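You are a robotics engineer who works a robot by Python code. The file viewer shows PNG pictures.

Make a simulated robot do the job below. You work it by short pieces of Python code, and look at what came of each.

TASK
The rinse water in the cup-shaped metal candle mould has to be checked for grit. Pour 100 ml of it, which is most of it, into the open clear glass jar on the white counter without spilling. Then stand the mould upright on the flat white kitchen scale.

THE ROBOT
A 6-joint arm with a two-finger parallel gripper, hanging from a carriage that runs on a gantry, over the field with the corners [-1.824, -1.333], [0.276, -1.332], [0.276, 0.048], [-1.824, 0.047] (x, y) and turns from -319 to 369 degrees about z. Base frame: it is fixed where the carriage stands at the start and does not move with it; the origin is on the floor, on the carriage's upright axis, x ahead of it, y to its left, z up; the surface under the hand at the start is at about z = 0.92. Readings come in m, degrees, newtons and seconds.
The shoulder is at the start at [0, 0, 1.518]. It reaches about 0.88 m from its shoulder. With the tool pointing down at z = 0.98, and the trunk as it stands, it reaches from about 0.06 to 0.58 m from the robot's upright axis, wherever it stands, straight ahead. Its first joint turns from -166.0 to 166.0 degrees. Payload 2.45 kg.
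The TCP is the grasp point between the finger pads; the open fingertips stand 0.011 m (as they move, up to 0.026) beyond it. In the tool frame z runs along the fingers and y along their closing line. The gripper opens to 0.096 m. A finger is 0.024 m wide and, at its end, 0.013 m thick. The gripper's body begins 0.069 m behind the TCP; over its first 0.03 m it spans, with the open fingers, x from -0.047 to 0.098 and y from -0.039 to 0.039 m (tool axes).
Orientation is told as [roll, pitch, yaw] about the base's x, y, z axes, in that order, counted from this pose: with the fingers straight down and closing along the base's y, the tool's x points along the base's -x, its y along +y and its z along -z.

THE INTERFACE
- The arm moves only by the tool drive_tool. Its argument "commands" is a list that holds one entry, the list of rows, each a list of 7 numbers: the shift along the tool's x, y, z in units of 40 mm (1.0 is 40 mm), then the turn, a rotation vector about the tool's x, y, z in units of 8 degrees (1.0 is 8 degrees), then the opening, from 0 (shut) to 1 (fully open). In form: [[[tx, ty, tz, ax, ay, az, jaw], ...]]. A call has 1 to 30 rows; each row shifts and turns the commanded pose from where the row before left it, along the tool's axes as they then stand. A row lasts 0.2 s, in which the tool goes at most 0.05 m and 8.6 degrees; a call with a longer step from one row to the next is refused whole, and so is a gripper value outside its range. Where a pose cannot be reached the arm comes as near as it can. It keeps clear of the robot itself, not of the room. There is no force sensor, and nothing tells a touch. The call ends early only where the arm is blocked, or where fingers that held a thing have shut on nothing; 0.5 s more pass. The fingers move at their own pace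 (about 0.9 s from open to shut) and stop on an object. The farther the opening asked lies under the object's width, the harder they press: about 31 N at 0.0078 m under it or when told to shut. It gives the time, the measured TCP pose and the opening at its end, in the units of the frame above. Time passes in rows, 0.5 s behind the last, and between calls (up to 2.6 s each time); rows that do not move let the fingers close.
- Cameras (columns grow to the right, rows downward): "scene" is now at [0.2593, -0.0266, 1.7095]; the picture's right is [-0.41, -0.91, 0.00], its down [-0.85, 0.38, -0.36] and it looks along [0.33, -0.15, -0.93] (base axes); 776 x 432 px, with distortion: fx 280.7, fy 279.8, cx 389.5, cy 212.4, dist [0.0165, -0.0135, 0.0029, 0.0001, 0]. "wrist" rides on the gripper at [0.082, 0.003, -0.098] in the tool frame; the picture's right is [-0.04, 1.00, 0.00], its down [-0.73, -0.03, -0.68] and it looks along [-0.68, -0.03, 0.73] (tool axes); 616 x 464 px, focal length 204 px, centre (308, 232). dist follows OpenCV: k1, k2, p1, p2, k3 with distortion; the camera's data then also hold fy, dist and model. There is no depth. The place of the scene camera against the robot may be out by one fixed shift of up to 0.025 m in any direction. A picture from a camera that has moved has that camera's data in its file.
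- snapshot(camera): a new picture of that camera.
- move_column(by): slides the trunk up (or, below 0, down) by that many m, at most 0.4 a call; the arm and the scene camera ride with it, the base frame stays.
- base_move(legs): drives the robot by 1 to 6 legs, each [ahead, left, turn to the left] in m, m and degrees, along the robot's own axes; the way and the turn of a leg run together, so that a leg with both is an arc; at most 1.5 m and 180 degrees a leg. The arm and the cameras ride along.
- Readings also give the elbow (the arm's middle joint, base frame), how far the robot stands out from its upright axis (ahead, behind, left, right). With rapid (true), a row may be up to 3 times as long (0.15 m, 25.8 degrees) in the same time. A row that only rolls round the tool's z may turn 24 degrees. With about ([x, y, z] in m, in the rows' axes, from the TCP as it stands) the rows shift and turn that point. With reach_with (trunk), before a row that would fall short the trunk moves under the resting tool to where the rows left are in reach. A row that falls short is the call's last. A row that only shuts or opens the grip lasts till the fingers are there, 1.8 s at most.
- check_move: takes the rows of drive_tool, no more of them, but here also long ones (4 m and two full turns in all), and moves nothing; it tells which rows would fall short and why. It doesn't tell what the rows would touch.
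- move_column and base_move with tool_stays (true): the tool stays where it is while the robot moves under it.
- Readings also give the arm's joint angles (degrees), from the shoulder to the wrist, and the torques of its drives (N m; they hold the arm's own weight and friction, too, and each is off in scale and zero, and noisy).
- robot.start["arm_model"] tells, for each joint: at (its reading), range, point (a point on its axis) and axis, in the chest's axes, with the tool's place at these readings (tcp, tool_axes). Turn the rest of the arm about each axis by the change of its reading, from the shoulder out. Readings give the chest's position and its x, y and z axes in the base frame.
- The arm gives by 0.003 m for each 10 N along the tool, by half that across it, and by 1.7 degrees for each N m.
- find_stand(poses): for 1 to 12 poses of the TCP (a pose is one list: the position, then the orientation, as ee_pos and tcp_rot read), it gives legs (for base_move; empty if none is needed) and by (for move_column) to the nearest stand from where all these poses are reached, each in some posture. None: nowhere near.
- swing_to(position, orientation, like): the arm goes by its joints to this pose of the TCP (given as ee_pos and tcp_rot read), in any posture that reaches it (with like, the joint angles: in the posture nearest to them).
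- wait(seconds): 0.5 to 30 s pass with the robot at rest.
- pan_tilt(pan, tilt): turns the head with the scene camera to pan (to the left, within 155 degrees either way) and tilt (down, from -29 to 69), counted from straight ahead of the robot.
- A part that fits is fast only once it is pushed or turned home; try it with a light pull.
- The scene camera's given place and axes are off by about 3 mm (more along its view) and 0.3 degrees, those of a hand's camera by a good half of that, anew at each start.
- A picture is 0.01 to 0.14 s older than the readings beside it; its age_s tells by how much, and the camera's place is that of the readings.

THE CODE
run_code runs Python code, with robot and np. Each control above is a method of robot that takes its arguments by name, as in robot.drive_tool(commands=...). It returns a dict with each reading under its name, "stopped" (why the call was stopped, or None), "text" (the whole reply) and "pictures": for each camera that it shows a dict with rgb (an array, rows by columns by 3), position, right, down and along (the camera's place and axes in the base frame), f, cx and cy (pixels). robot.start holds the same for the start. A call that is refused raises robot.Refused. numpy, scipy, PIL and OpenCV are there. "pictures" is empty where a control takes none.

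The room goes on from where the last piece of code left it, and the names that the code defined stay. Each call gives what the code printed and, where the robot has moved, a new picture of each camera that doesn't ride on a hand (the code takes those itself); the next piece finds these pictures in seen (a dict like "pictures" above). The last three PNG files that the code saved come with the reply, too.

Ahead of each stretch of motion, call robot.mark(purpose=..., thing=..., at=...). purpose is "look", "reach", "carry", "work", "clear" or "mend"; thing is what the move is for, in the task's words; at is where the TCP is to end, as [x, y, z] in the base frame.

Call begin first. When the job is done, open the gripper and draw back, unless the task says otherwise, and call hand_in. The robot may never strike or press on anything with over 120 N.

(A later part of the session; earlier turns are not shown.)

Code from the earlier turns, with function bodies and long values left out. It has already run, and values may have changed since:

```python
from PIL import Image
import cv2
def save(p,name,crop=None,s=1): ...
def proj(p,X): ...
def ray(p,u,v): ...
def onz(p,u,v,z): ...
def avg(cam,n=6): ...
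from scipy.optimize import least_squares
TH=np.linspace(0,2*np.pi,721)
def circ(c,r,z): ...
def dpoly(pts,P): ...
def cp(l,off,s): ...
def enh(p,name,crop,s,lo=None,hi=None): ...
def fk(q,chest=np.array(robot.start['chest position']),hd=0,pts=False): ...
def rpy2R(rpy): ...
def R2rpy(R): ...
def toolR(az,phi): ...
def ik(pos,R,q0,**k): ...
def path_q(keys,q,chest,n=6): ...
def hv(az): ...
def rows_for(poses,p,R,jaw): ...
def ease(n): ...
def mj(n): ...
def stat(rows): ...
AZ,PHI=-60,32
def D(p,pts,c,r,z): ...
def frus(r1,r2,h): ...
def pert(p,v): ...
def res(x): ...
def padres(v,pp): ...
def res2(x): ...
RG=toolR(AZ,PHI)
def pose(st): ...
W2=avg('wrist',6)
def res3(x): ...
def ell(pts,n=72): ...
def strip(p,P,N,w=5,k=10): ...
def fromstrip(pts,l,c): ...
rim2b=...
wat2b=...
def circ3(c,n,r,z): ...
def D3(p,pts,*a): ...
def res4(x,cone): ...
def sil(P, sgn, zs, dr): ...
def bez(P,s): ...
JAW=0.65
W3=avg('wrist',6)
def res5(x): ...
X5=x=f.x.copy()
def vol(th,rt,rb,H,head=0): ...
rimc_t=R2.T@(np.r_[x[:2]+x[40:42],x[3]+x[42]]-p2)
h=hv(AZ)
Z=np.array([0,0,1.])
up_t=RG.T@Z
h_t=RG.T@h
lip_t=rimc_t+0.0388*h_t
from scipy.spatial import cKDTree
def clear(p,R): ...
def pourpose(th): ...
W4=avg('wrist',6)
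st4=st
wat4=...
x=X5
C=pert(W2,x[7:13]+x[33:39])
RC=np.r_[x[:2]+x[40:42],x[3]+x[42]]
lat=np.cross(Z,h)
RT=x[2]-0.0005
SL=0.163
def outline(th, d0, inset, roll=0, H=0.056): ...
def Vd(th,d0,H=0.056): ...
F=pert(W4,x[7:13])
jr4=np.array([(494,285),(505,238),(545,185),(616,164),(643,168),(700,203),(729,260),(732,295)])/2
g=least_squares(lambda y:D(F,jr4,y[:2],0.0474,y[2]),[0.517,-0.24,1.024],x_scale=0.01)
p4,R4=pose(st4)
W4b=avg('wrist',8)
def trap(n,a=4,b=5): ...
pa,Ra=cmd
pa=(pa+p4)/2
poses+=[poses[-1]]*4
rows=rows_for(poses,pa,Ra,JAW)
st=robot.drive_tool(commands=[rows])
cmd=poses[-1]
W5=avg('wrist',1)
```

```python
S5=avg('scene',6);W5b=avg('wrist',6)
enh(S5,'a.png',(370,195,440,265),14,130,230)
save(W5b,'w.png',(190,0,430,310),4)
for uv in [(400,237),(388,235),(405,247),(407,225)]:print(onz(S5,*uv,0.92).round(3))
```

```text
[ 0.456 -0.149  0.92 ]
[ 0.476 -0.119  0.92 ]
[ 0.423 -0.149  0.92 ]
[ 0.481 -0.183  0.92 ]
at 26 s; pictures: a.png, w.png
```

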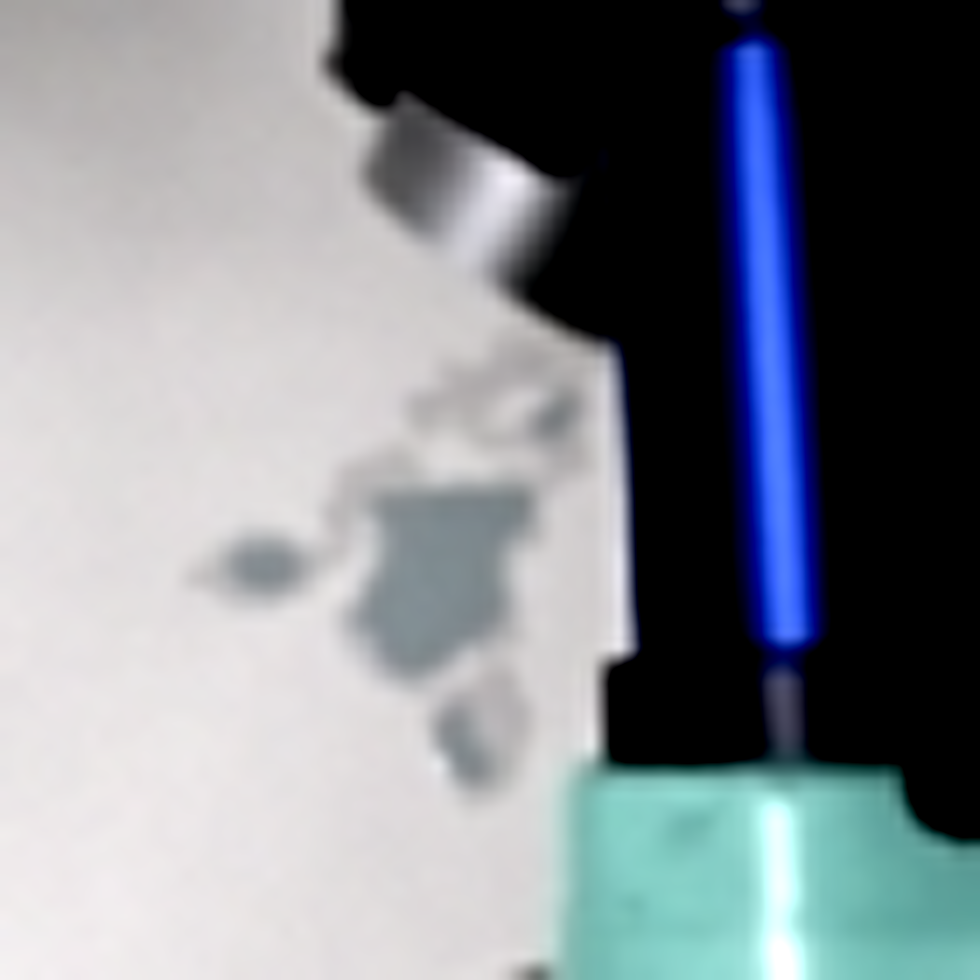

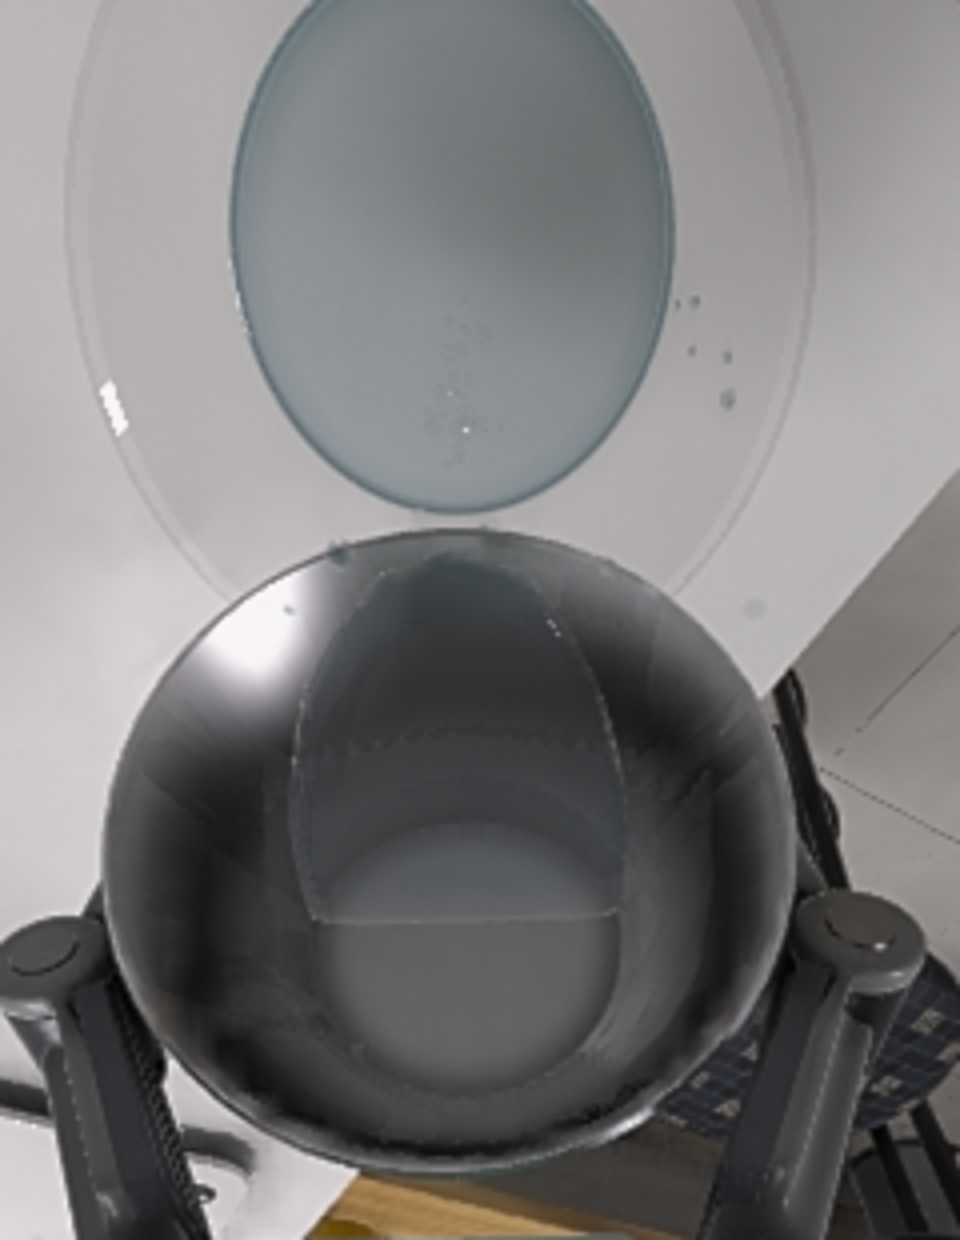

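```python
Sprev=seen.get('scene') if isinstance(seen,dict) else None
J=np.array([0.5163,-0.2395,1.0243]);kd=cKDTree(circ(J,0.0475,J[2]))
def pp(th,s,zl):
    R=toolR(AZ,PHI+th);return J+s*h+zl*Z-R@lip_t,R
pa,Ra=cmd;l0=pa+Ra@lip_t-J;s0=l0@h;z0l=l0[2];off=l0-s0*h-z0l*Z
n=11;u=np.arange(1,n+1)/n
sm=lambda t:np.clip(t,0,1)**2*(3-2*np.clip(t,0,1))
poses=[]
for t in u:
    p,R=pp(60-3*sm(t/0.45),s0+(0.020-s0)*sm((t-0.15)/0.85),z0l+(0.033-z0l)*sm(t/0.45));poses.append((p+off*(1-t),R))
cl=[float(min(clear(*q))) for q in poses];print(cl);assert min(cl)>0.004
rows=rows_for(poses,pa,Ra,JAW);stat(rows)
robot.mark(purpose='mend',thing='metal candle mould: bring lip and base edge over the glass jar to catch drips',at=[float(v) for v in poses[-1][0]])
st=robot.drive_tool(commands=[rows]);print(st['text']);cmd=poses[-1];print(cmd[0],R2rpy(cmd[1]));st6=st
W6=avg('wrist',3);S6=avg('scene',3)
save(W6,'w.png',(190,0,430,310),4);enh(W6,'a.png',(200,130,410,320),6,20,170)
ims=[cv2.resize(np.asarray(P['rgb'],np.float32)[205:260,375:425],None,fx=9,fy=9,interpolation=cv2.INTER_CUBIC) for P in (Sprev,S5,S6) if P is not None]
Image.fromarray(np.clip((np.hstack(ims)-130)*2.5,0,255).astype(np.uint8)).save('b.png')
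```

```text
[0.0096, 0.0108, 0.0115, 0.0112, 0.0098, 0.0078, 0.0065, 0.0081, 0.0104, 0.0119, 0.0125]
11 rows, max step mm 5.30124156414376 deg 0.8966308323516844
t: 28.2
ee_pos: [0.5035, -0.2195, 1.0687]
tcp_rot: [-0.4, 1.2, 120.2]
width: 0.0729
joint angles: [23.3, 36.6, 0.0, 66.8, -0.5, -102.3, -143.5]
joint torques: [-1.34, 19.09, -0.41, 8.07, -0.02, 0.02, 0.09]
elbow: [0.223, -0.0951, 1.2548]
joints allow a turn about the tool's z of: [310.0, -20.0]
trunk travel left (down, up): [-0.551, 0.051]
robot x, y, heading: [0.0013, -0.0015, -0.0]
stands out: [0.562, 0.095, 0.101, 0.317]
chest position: [0.0009, -0.0002, 1.5168]
chest axes: [[1.0, 0.0, 0.0], [0.0, 1.0, 0.0], [0.0, 0.0, 1.0]]
head pan, tilt: [-24.2, 68.8]
[ 0.50202905 -0.21790848  1.06885321] [  0.   1. 120.]
at 29 s; pictures: scene, w.png, a.png, b.png
```

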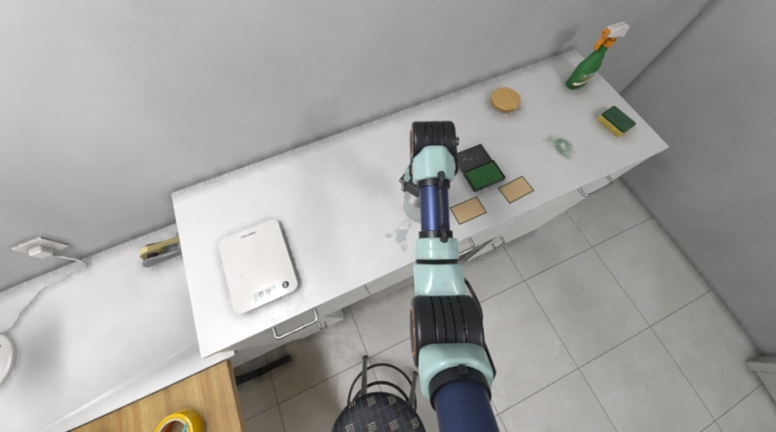

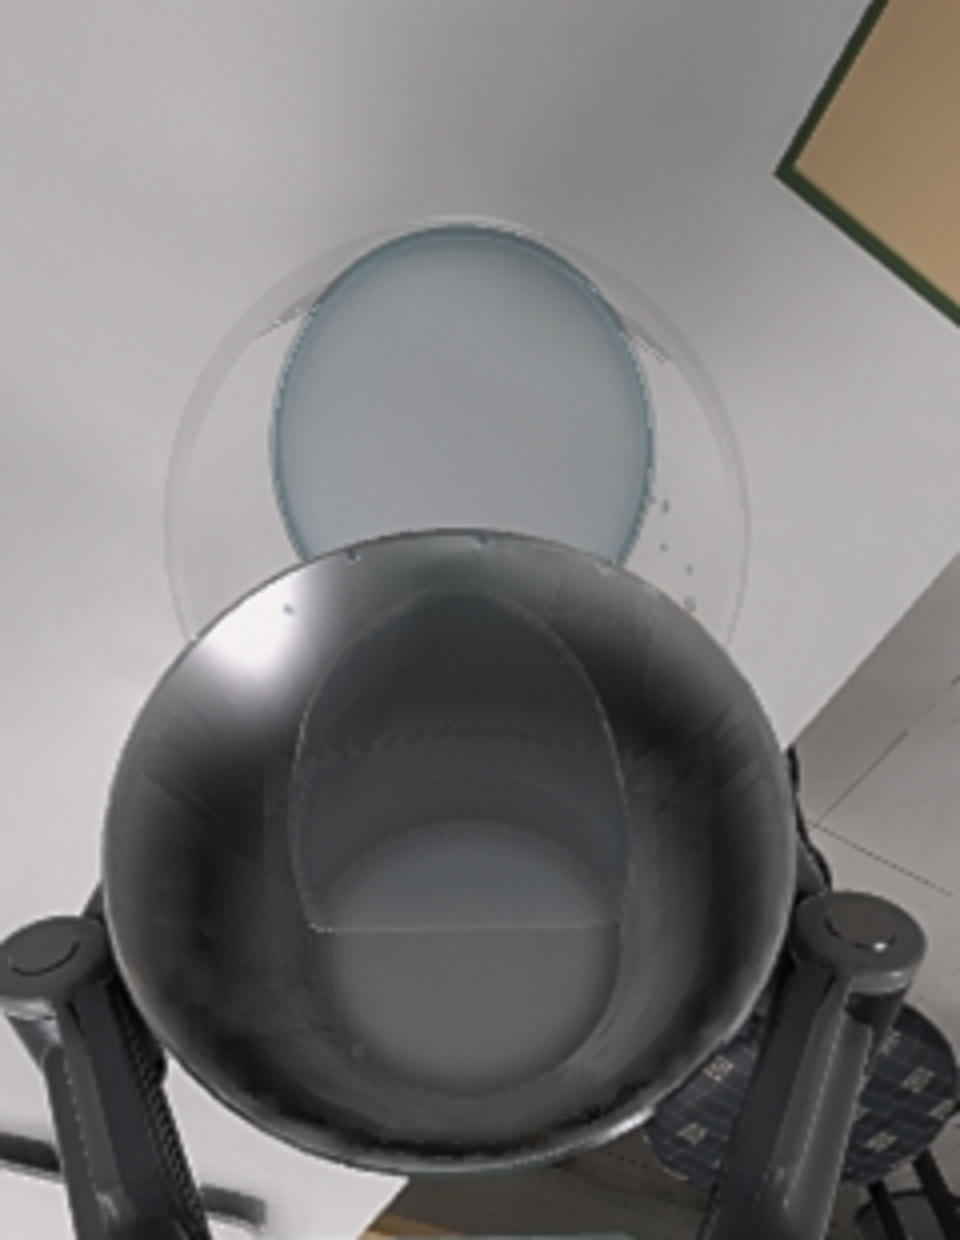

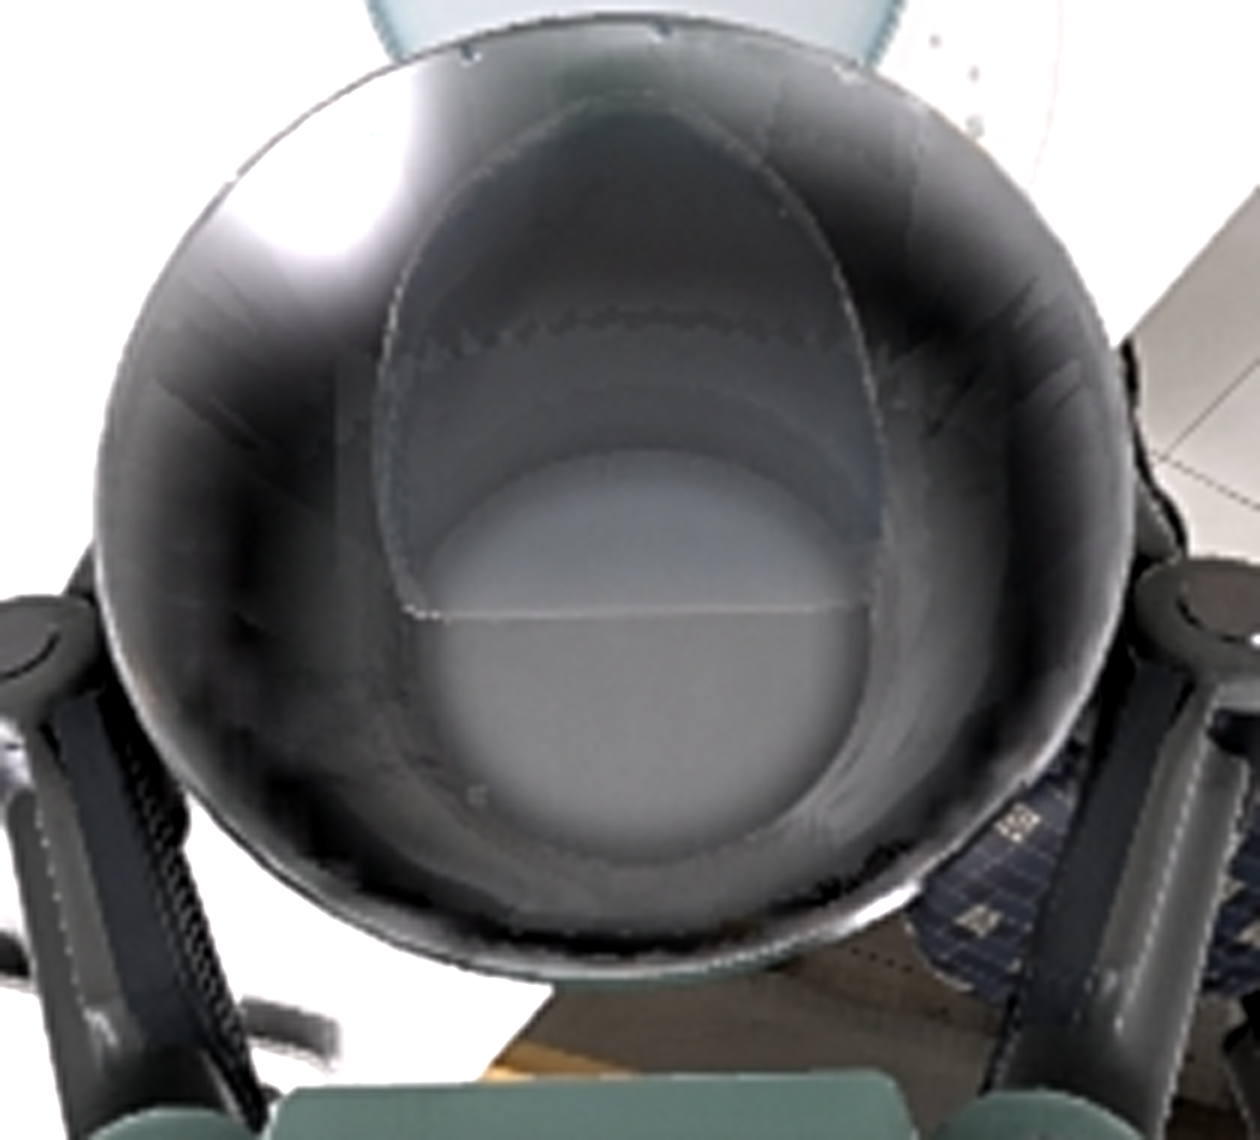

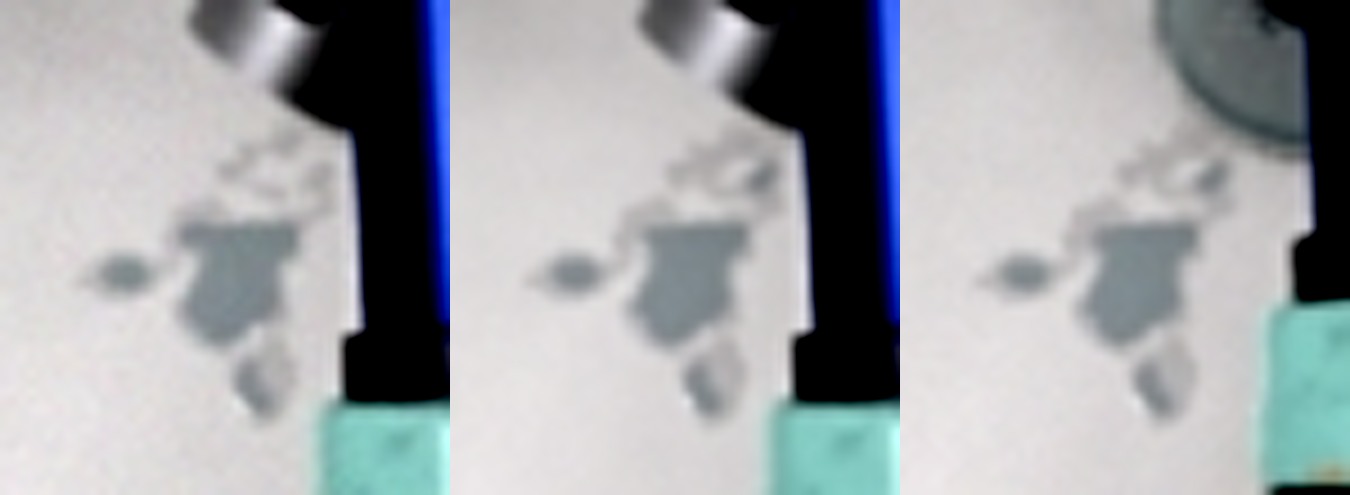

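```python
W6=avg('wrist',8)
bot6=cp([(410,640),(420,720),(470,800),(550,849),(635,863),(720,849),(790,808),(845,735),(868,650)],(200,130),6)
rimo6=cp([(620,11),(500,28),(390,68),(290,130),(200,220),(135,330),(100,450),(96,540),(200,800),(300,890),(400,945),(500,973),(600,982),(1133,500),(1115,350),(1065,245),(990,155),(890,78),(760,28)],(200,130),6)
line6=cp([(440,617),(560,615),(700,610),(850,605)],(200,130),6)
side6=cp([(390,545),(380,450),(385,350),(405,270),(450,195),(520,135),(625,92),(720,130),(790,195),(845,280),(875,380),(885,480),(878,560)],(200,130),6)
ims=[]
PN=ell(rim2b,1200)
for P in (W3,W4b,W6):
    s,a=strip(P,*PN,w=6);a[::20,60]=[255,0,0];ims+=[np.clip(a,0,255).transpose(1,0,2),np.zeros((6,1200,3))]
Image.fromarray(np.vstack(ims).astype(np.uint8)).save('a.png')
for H in (0.050,0.053,0.056,0.058):
    g=least_squares(lambda y:D(C,bot6,RC+y[0]*h+y[1]*lat,y[2],RC[2]-H),[0,0,0.028],x_scale=0.01)
    sl_=np.mean([(onz(C,*uv,RC[2]-H)-RC)@h for uv in line6])
    print(H,g.x.round(4),np.abs(g.fun).mean().round(2),'line s',round(sl_,4),'rel',round(sl_-g.x[0],4))
enh(W6,'b.png',(245,45,365,145),10,90,190)
```

```text
0.05 [-0.0016  0.0001  0.0266] 0.19 line s 0.0007 rel 0.0023
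0.053 [-0.0008  0.0003  0.0271] 0.19 line s 0.0015 rel 0.0023
0.056 [-0.      0.0004  0.0277] 0.19 line s 0.0024 rel 0.0024
0.058 [0.0005 0.0005 0.0281] 0.19 line s 0.0029 rel 0.0024
at 29 s; pictures: a.png, b.png
```

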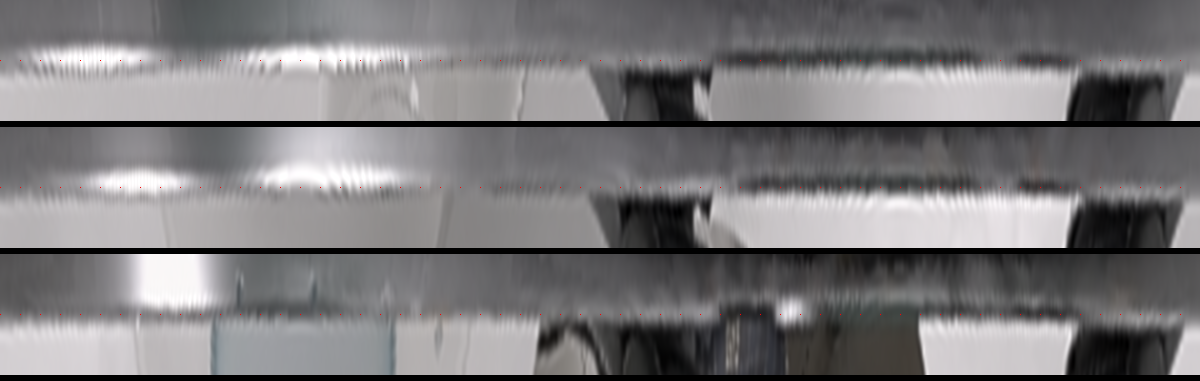

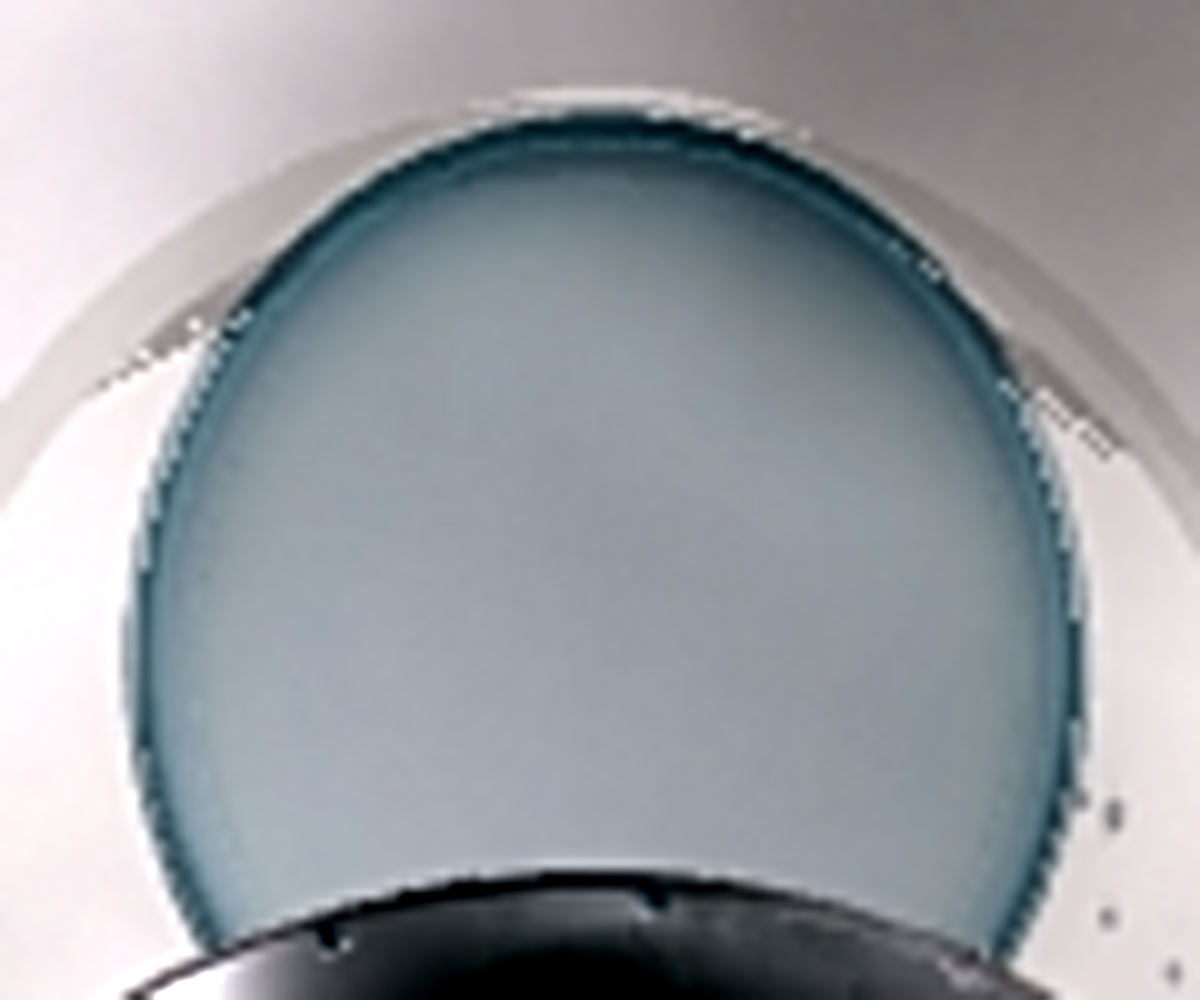

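```python
for RT in (0.0378,0.0383,0.0388):
    H=0.056;SL=(RT-0.0277)/H;o=[]
    for pts,th in((wat2b,0.01),(wat4,21.3)):
        g=least_squares(lambda y:dpoly(pts,proj(C,outline(th,y[0],0,y[1]))),[0.019,0],x_scale=0.01);o+=[g.x[0].round(4),np.abs(g.fun).mean().round(2),Vd(th,g.x[0]).round(1)]
    th=56.9;d0=H+0.0024*np.tan(np.radians(th))
    g=least_squares(lambda y:dpoly(side6,proj(C,outline(th,y[0],0,y[1]))),[d0,0],x_scale=0.01)
    print(RT,*o,'| left by line',Vd(th,d0).round(1),'by sides',Vd(th,g.x[0]).round(1),np.abs(g.fun).mean().round(2),'| left at',[float(vol(t,RT,0.0277,H).round(1)) for t in (59.9,62,64,66,68)])
jw5=cp([(230,220),(238,130),(265,55),(305,0),(240,320),(275,410),(330,470),(390,505),(455,515),(520,500),(580,462),(635,390),(668,300),(676,220),(665,130),(635,55),(595,0)],(190,0),4)
jo5=cp([(65,220),(75,100),(103,0),(75,330),(105,430),(160,535),(225,605),(817,220),(805,100),(772,0),(805,340),(775,440),(730,530),(680,590)],(190,0),4)
jw6=cp([(600,108),(450,138),(330,212),(220,335),(155,475),(125,640),(138,810),(190,940),(750,138),(880,220),(1000,350),(1060,490),(1087,650),(1070,820),(1020,950)],(245,45),10)
jo6=cp([(165,520),(178,420),(220,335),(290,265),(370,226),(452,214),(550,230),(640,283),(705,360),(740,445),(750,530),(735,640),(183,640)],(190,0),4)
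for P,jw,jo in((W5b,jw5,jo5),(W6,jw6,jo6)):
    F=pert(P,X5[7:13])
    g=least_squares(lambda y:D(F,jo,y[:2],y[2],1.0243),[0.516,-0.24,0.049],x_scale=0.01)
    k=least_squares(lambda y:D(F,jw,y[:2],0.046,y[2]),[0.516,-0.24,0.94],x_scale=0.01)
    print('rim',g.x.round(4),np.abs(g.fun).mean().round(2),'water',k.x.round(4),np.abs(k.fun).mean().round(2),'ml',np.pi*0.046**2*(k.x[2]-0.926)*1e6)
```

```text
0.0378 0.0185 0.18 114.0 0.0211 0.68 106.3 | left by line 25.7 by sides 22.1 1.19 | left at [22.6, 18.9, 15.6, 12.6, 9.9]
0.0383 0.0191 0.19 113.1 0.0217 0.6 105.2 | left by line 26.3 by sides 21.3 1.38 | left at [22.0, 18.2, 15.0, 12.0, 9.3]
0.0388 0.0197 0.41 112.2 0.0224 0.54 104.1 | left by line 26.9 by sides 20.5 1.57 | left at [21.3, 17.6, 14.4, 11.5, 8.8]
rim [ 0.5158 -0.2407  0.0494] 0.49 water [ 0.5164 -0.2415  0.943 ] 0.46 ml 113.16516050006013
rim [ 0.5172 -0.2416  0.0491] 0.29 water [ 0.518  -0.2424  0.9477] 0.32 ml 144.06070301815836
at 29 s; pictures: none, as the robot has not moved
```

```python
J=np.array([0.5164,-0.2403,1.0243]);kd=cKDTree(circ(J,0.0475,J[2]))
pa,Ra=cmd;pa=(pa+pose(st6)[0])/2;l0=pa+Ra@lip_t-J;s0=l0@h;z0l=l0[2];off=l0-s0*h-z0l*Z
poses=[]
for t in ease(6):
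    p,R=pp(57+8.5*t,s0+(0.022-s0)*t,z0l+(0.018-z0l)*t);poses.append((p+off*(1-t),R))
cl=[float(min(clear(*q))) for q in poses];print(cl);assert min(cl)>0.005
poses+=[poses[-1]]*8
rows=rows_for(poses,pa,Ra,JAW);stat(rows)
robot.mark(purpose='work',thing='pour the last of the 100 ml into the glass jar',at=[float(v) for v in poses[-1][0]])
st=robot.drive_tool(commands=[rows]);print(st['text']);cmd=poses[-1];print(cmd[0],R2rpy(cmd[1]));st7=st
W7=avg('wrist',2);S7=avg('scene',2)
save(W7,'w.png',s=2);enh(W7,'a.png',(200,130,410,320),6,20,170)
ims=[cv2.resize(np.asarray(P['rgb'],np.float32)[205:260,375:425],None,fx=9,fy=9,interpolation=cv2.INTER_CUBIC) for P in (S6,S7)]
Image.fromarray(np.clip((np.hstack(ims)-130)*2.5,0,255).astype(np.uint8)).save('b.png')
```

```text
[0.012, 0.011, 0.0096, 0.0085, 0.0076, 0.0073]
14 rows, max step mm 2.2261365751156466 deg 2.0462962962963105
t: 31.6
ee_pos: [0.5054, -0.2217, 1.0605]
tcp_rot: [-0.4, -7.2, 120.3]
width: 0.0729
joint angles: [25.4, 42.7, 0.0, 53.8, 4.4, -102.3, -144.9]
joint torques: [-0.68, 20.72, -0.16, 7.79, 0.12, -0.04, 0.07]
elbow: [0.2418, -0.1164, 1.2857]
joints allow a turn about the tool's z of: [310.0, -20.0]
trunk travel left (down, up): [-0.551, 0.051]
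robot x, y, heading: [0.0013, -0.0015, -0.0]
stands out: [0.571, 0.096, 0.101, 0.333]
chest position: [0.0009, -0.0002, 1.5168]
chest axes: [[1.0, 0.0, 0.0], [0.0, 1.0, 0.0], [0.0, 0.0, 1.0]]
head pan, tilt: [-24.2, 68.8]
[ 0.50423461 -0.22235542  1.06050104] [  0.   -7.5 120. ]
at 33 s; pictures: scene, w.png, a.png, b.png
```

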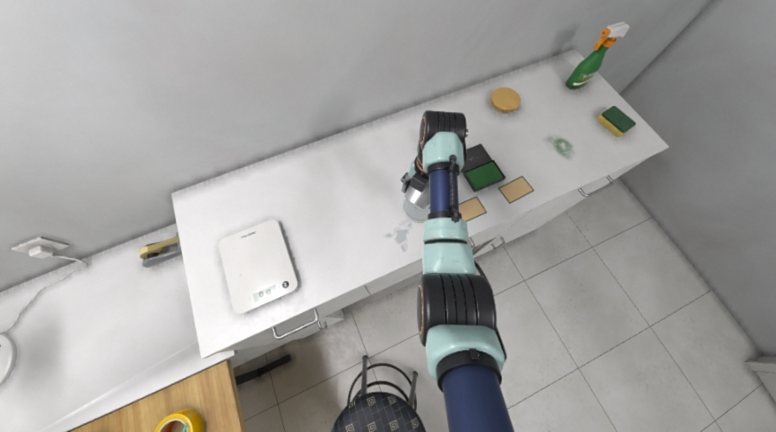

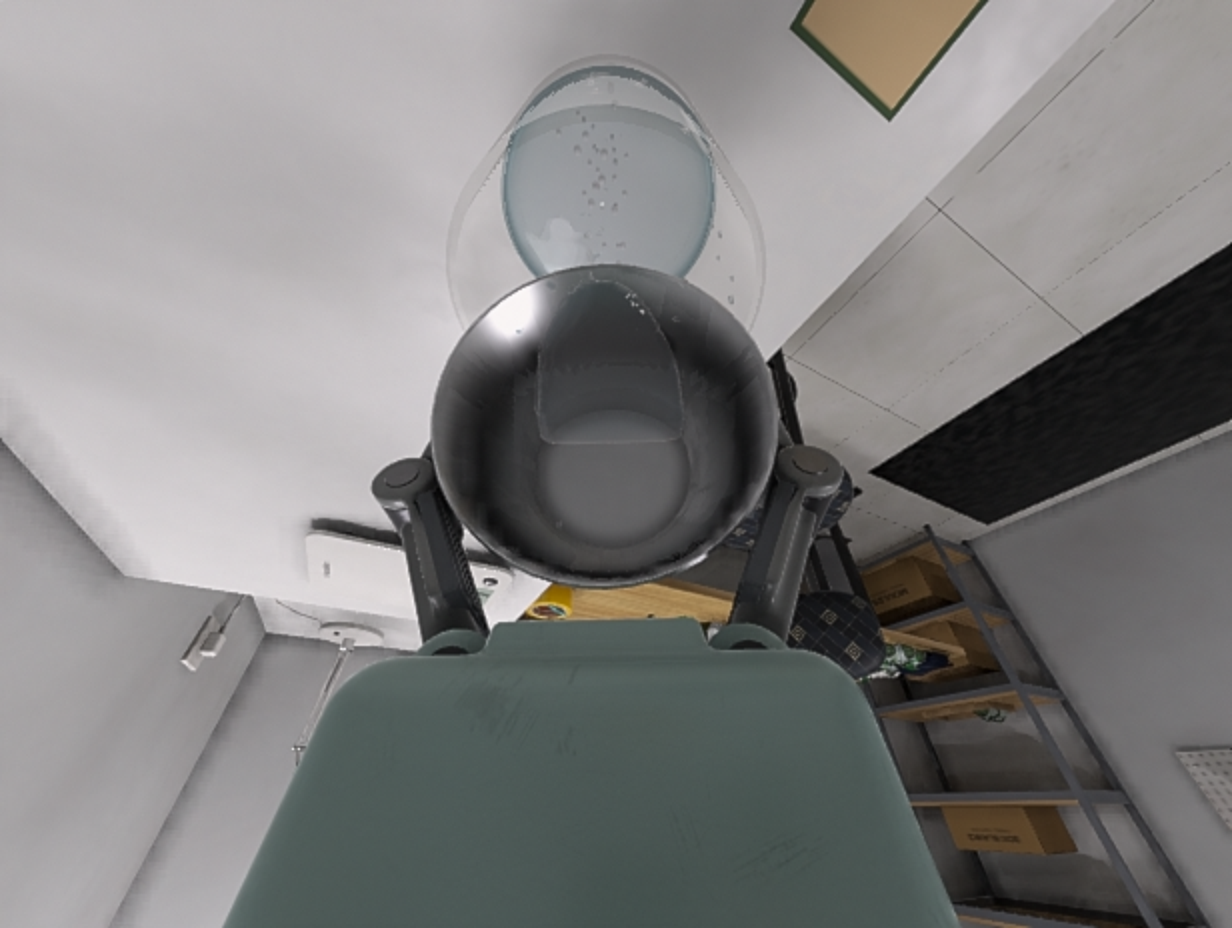

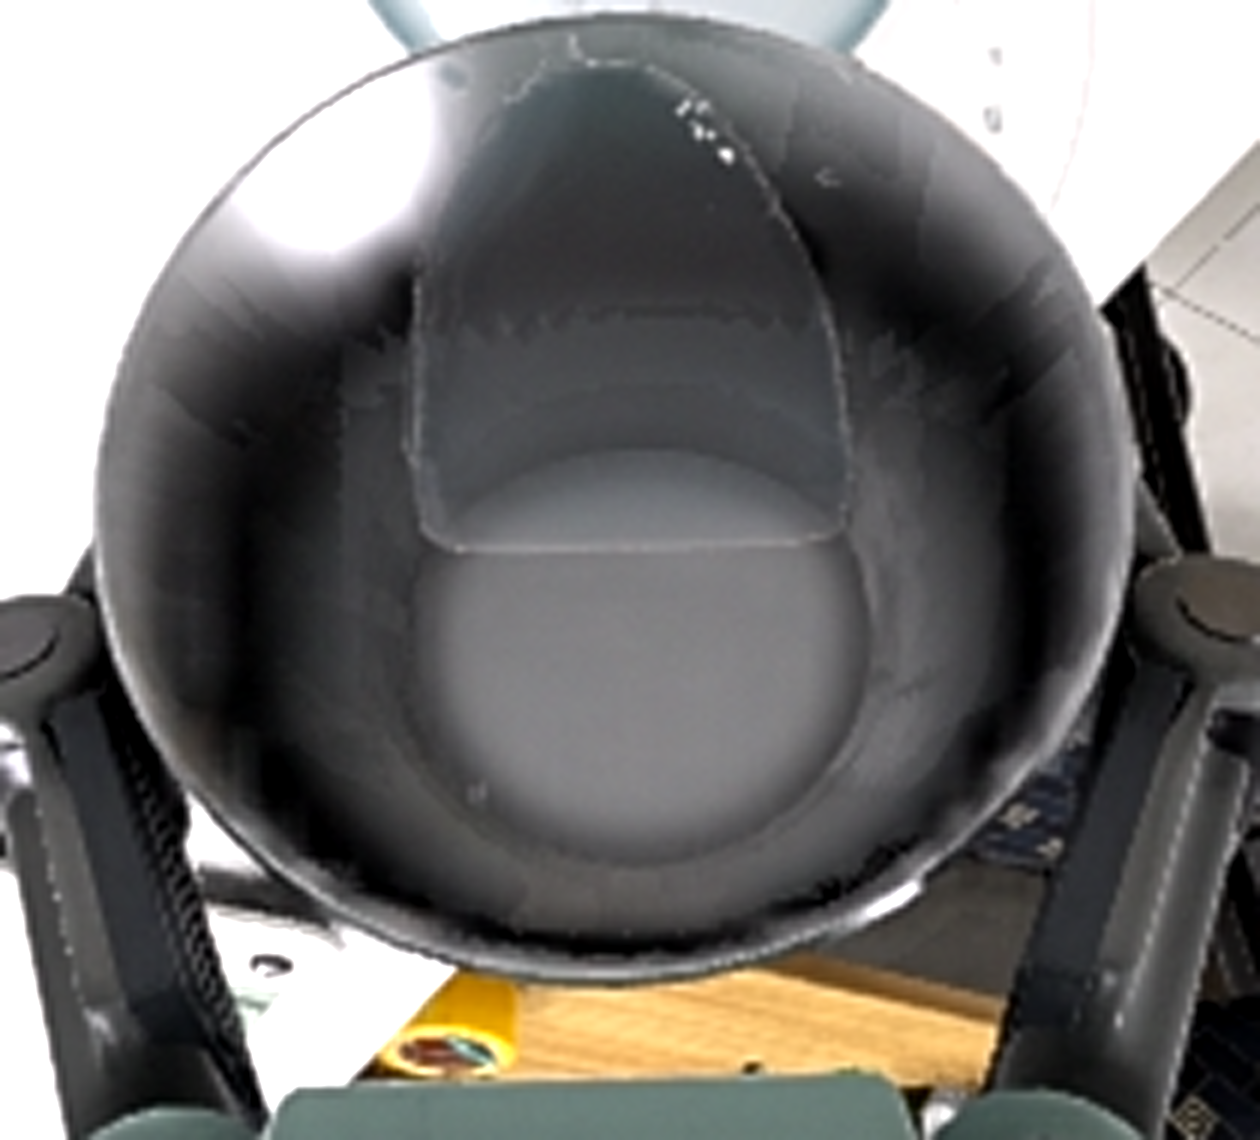

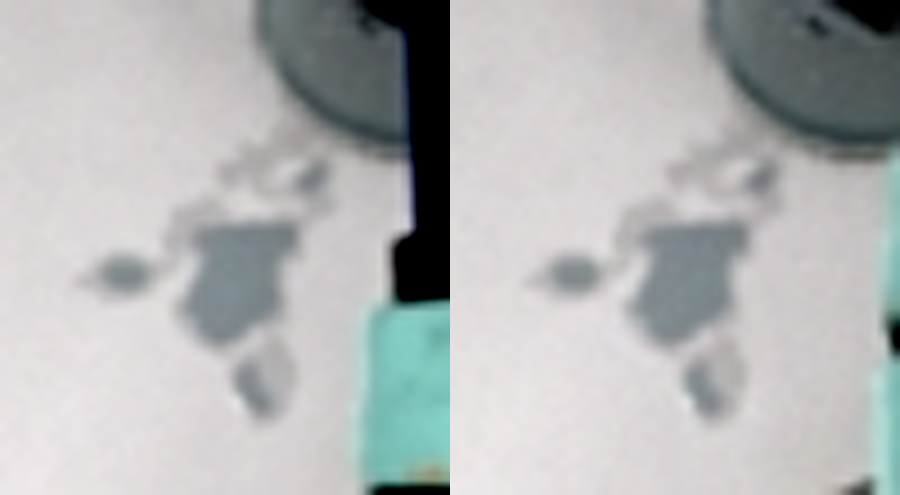

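```python
edge_t=rimc_t-0.0585*up_t+0.0301*h_t
pa,Ra=cmd;pa=(pa+pose(st7)[0])/2;e0=pa+Ra@edge_t;e1=J-0.022*h+0.020*Z
poses=[]
for t in ease(14):
    R=toolR(AZ,PHI+65.5*(1-t));poses.append((e0+(e1-e0)*t-R@edge_t,R))
cl=[float(min(clear(*q))) for q in poses];print(cl);assert min(cl)>0.005
poses+=[poses[-1]]*5
rows=rows_for(poses,pa,Ra,JAW);stat(rows)
robot.mark(purpose='work',thing='end the pour: right the mould over the glass jar and let it drip off',at=[float(v) for v in poses[-1][0]])
st=robot.drive_tool(commands=[rows]);print(st['ee_pos'],st['tcp_rot'],st['stopped']);cmd=poses[-1];st8=st
W8=avg('wrist',3);enh(W8,'a.png',(200,130,410,320),6,20,200)
assert not st['stopped']
pa,Ra=cmd;pa=(pa+pose(st8)[0])/2;T=np.array([0.535,0.01,1.015])
poses=[(bez([pa,pa+[0.01,0.09,0.005],T+[-0.015,-0.06,0.03],T],s),RG) for s in mj(12)]
cl=[float(min(clear(*q))) for q in poses];assert min(cl)>0.01
rows=rows_for(poses,pa,Ra,JAW);stat(rows)
robot.mark(purpose='carry',thing='metal candle mould, to the white kitchen scale',at=[0.565,0.238,0.963])
st=robot.drive_tool(commands=[rows]);print(st['text']);cmd=poses[-1];st9=st
W9=avg('wrist',6);save(W9,'w.png',s=2);enh(W9,'b.png',(330,0,460,100),10,80,215)
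```

```text
[0.0073, 0.008, 0.009, 0.0102, 0.0117, 0.0131, 0.0145, 0.0158, 0.0168, 0.0174, 0.0178, 0.018, 0.018, 0.018]
19 rows, max step mm 3.479233635428698 deg 6.9701166180758065
[0.4913, -0.1989, 1.071] [-0.1, 57.9, 120.0] None
12 rows, max step mm 33.914593392740635 deg 0.0
t: 39.3
ee_pos: [0.5346, 0.0104, 1.0132]
tcp_rot: [-0.1, 58.0, 119.9]
width: 0.0729
joint angles: [-21.5, 23.8, 0.0, 58.3, -58.9, -78.5, -87.7]
joint torques: [-0.59, 16.19, -0.03, 7.66, -1.33, -0.03, 0.07]
elbow: [0.1662, 0.0669, 1.2094]
joints allow a turn about the tool's z of: [260.0, -80.0]
trunk travel left (down, up): [-0.551, 0.051]
robot x, y, heading: [0.0013, -0.0015, -0.0]
stands out: [0.588, 0.094, 0.236, 0.129]
chest position: [0.0009, -0.0002, 1.5168]
chest axes: [[1.0, 0.0, -0.0001], [0.0, 1.0, 0.0], [0.0001, 0.0, 1.0]]
head pan, tilt: [-24.2, 68.8]
at 39 s; pictures: scene, a.png, w.png, b.png
```

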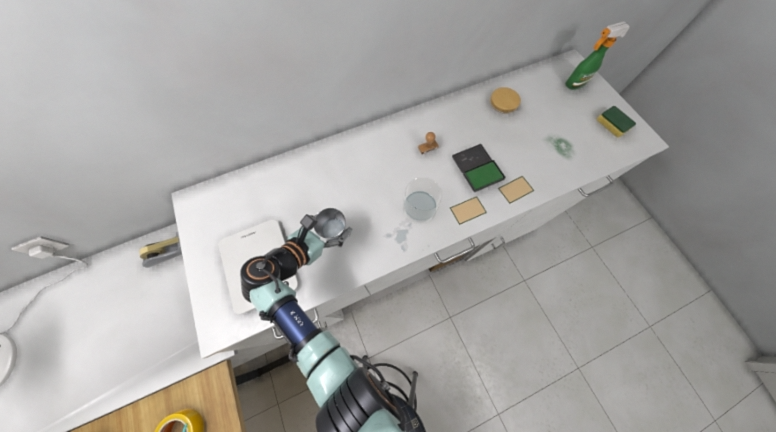

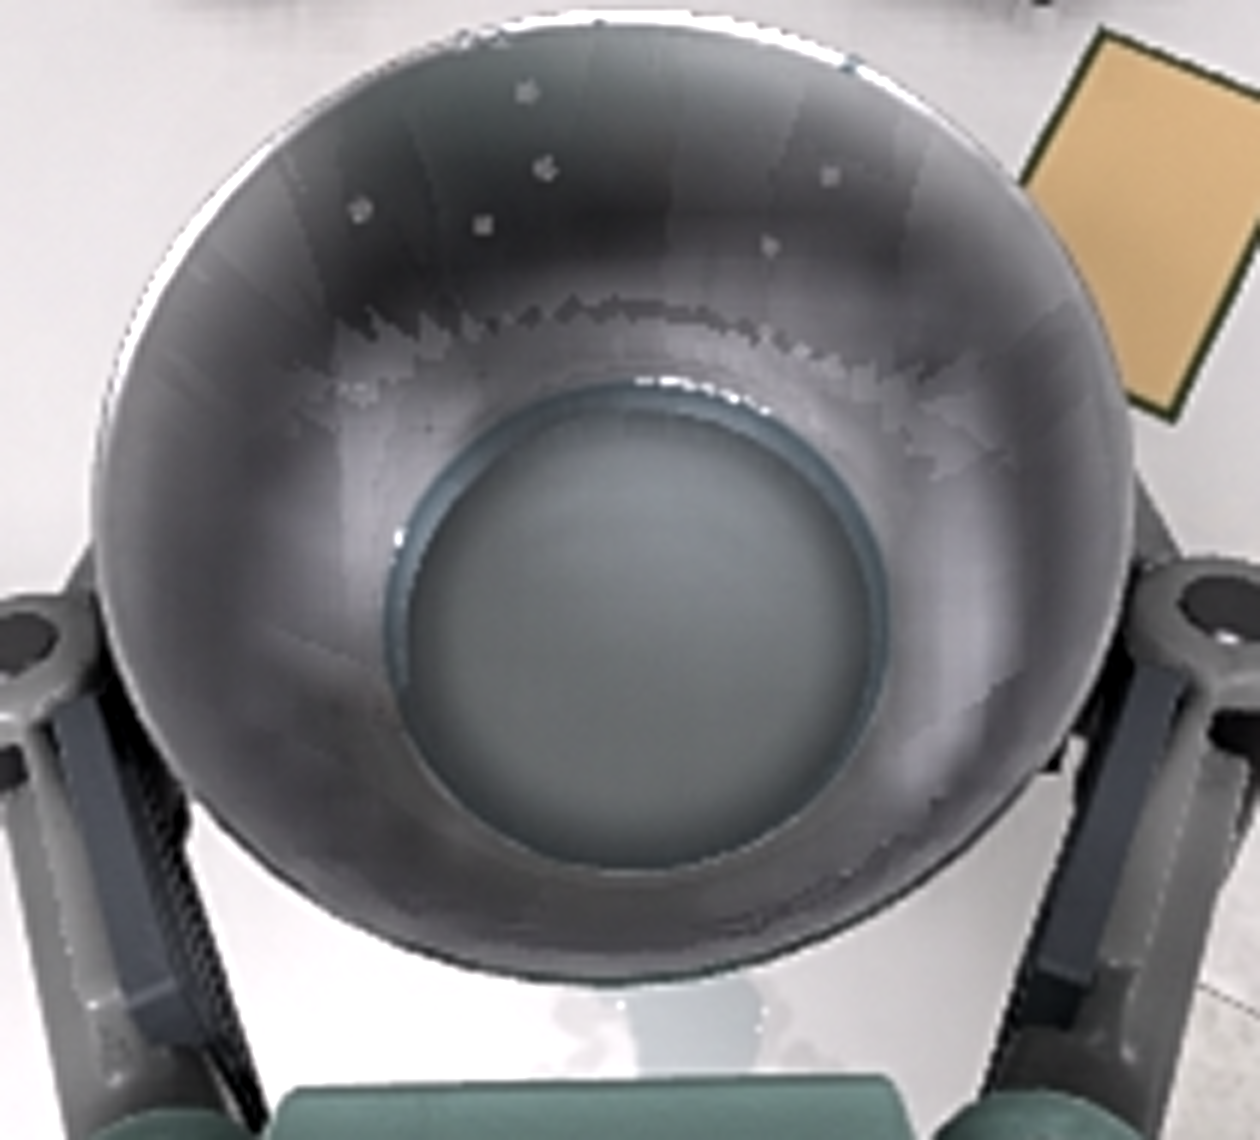

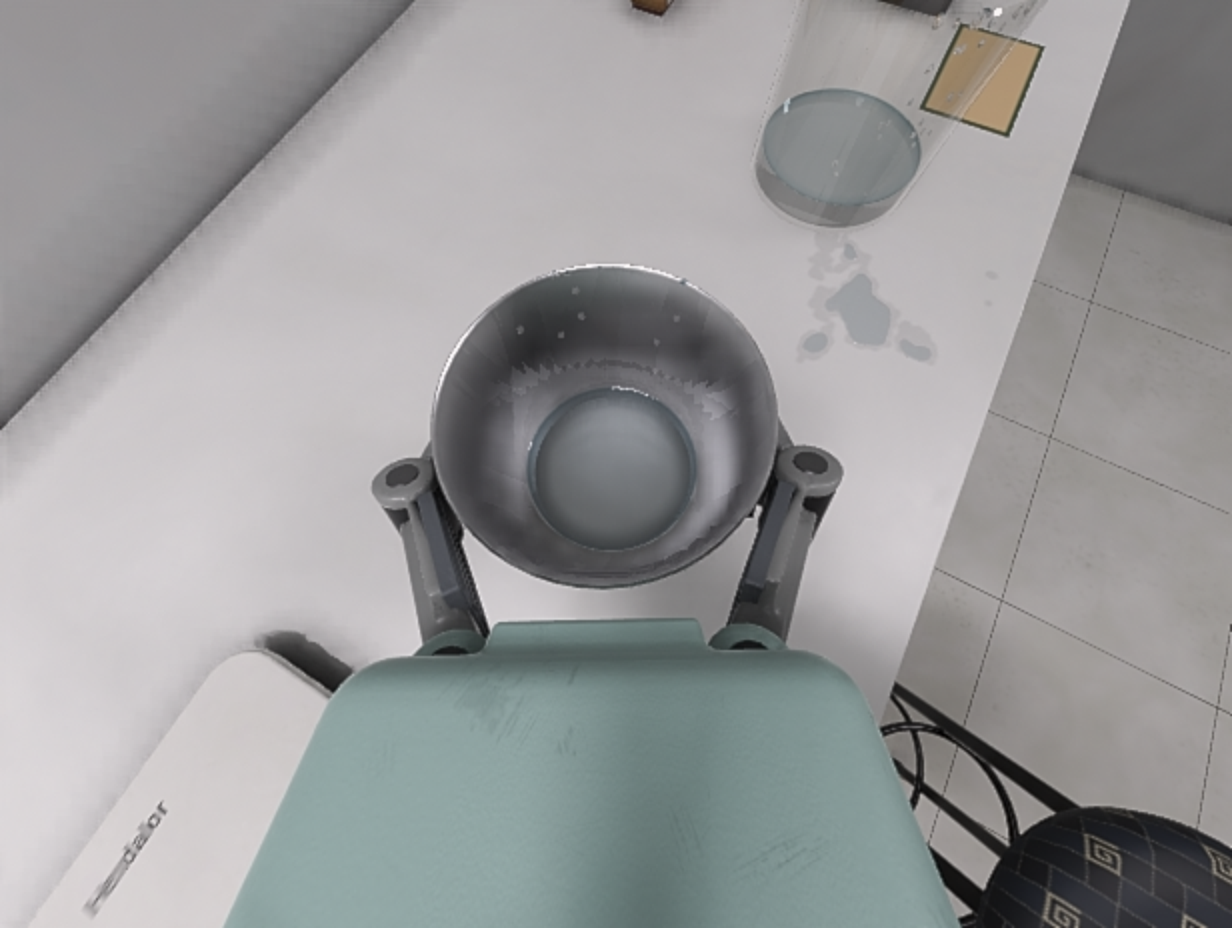

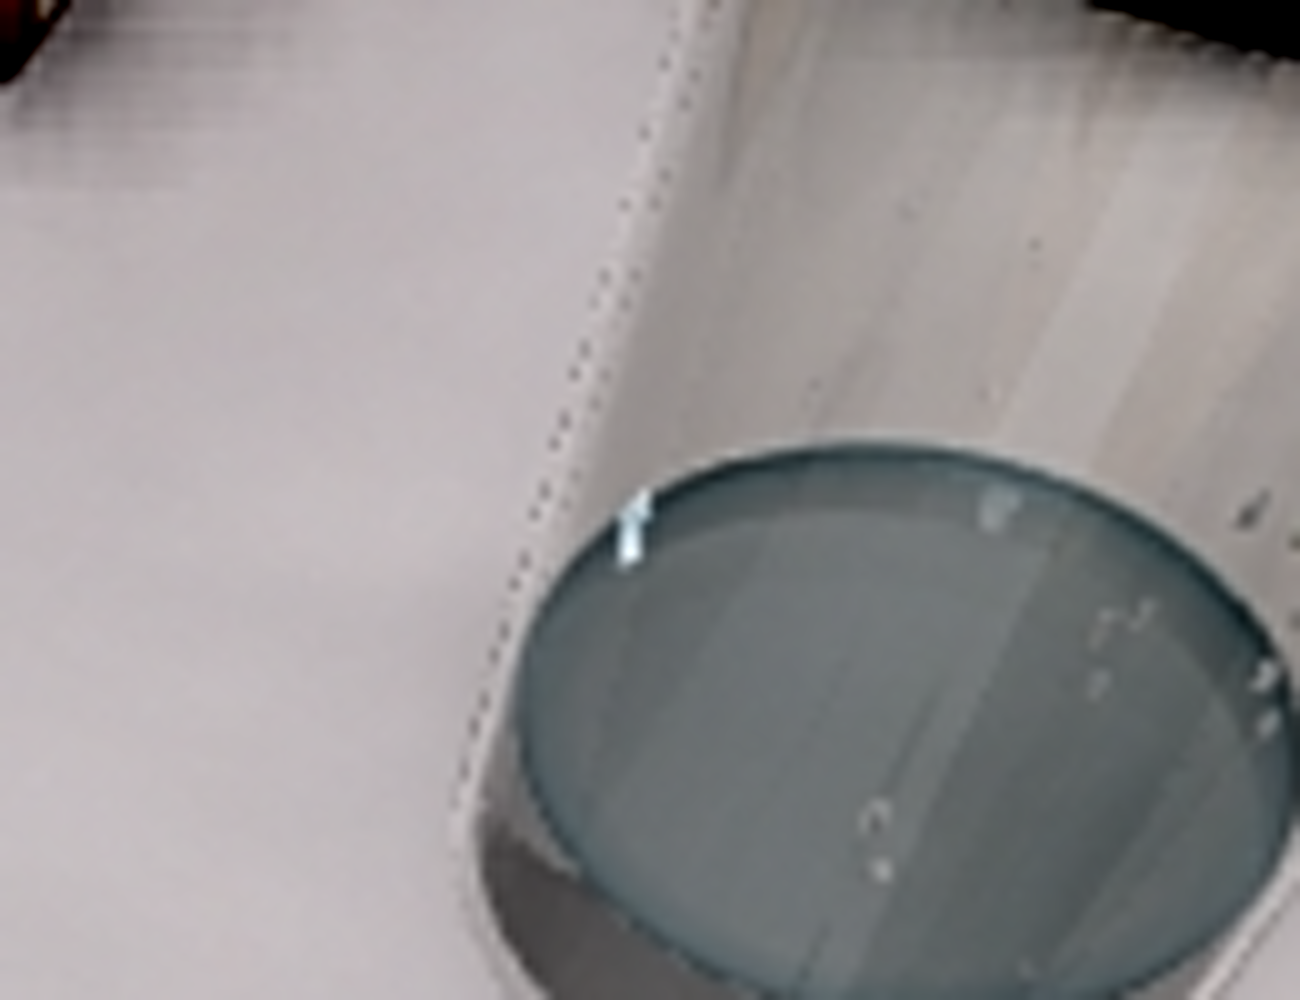

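```python
W9=avg('wrist',8)
enh(W9,'a.png',(370,35,470,120),12,80,215);enh(W9,'b.png',(390,105,505,190),10,150,215);enh(W9,'c.png',(0,305,190,464),6,100,230)
```

```text
at 39 s; pictures: a.png, b.png, c.png
```

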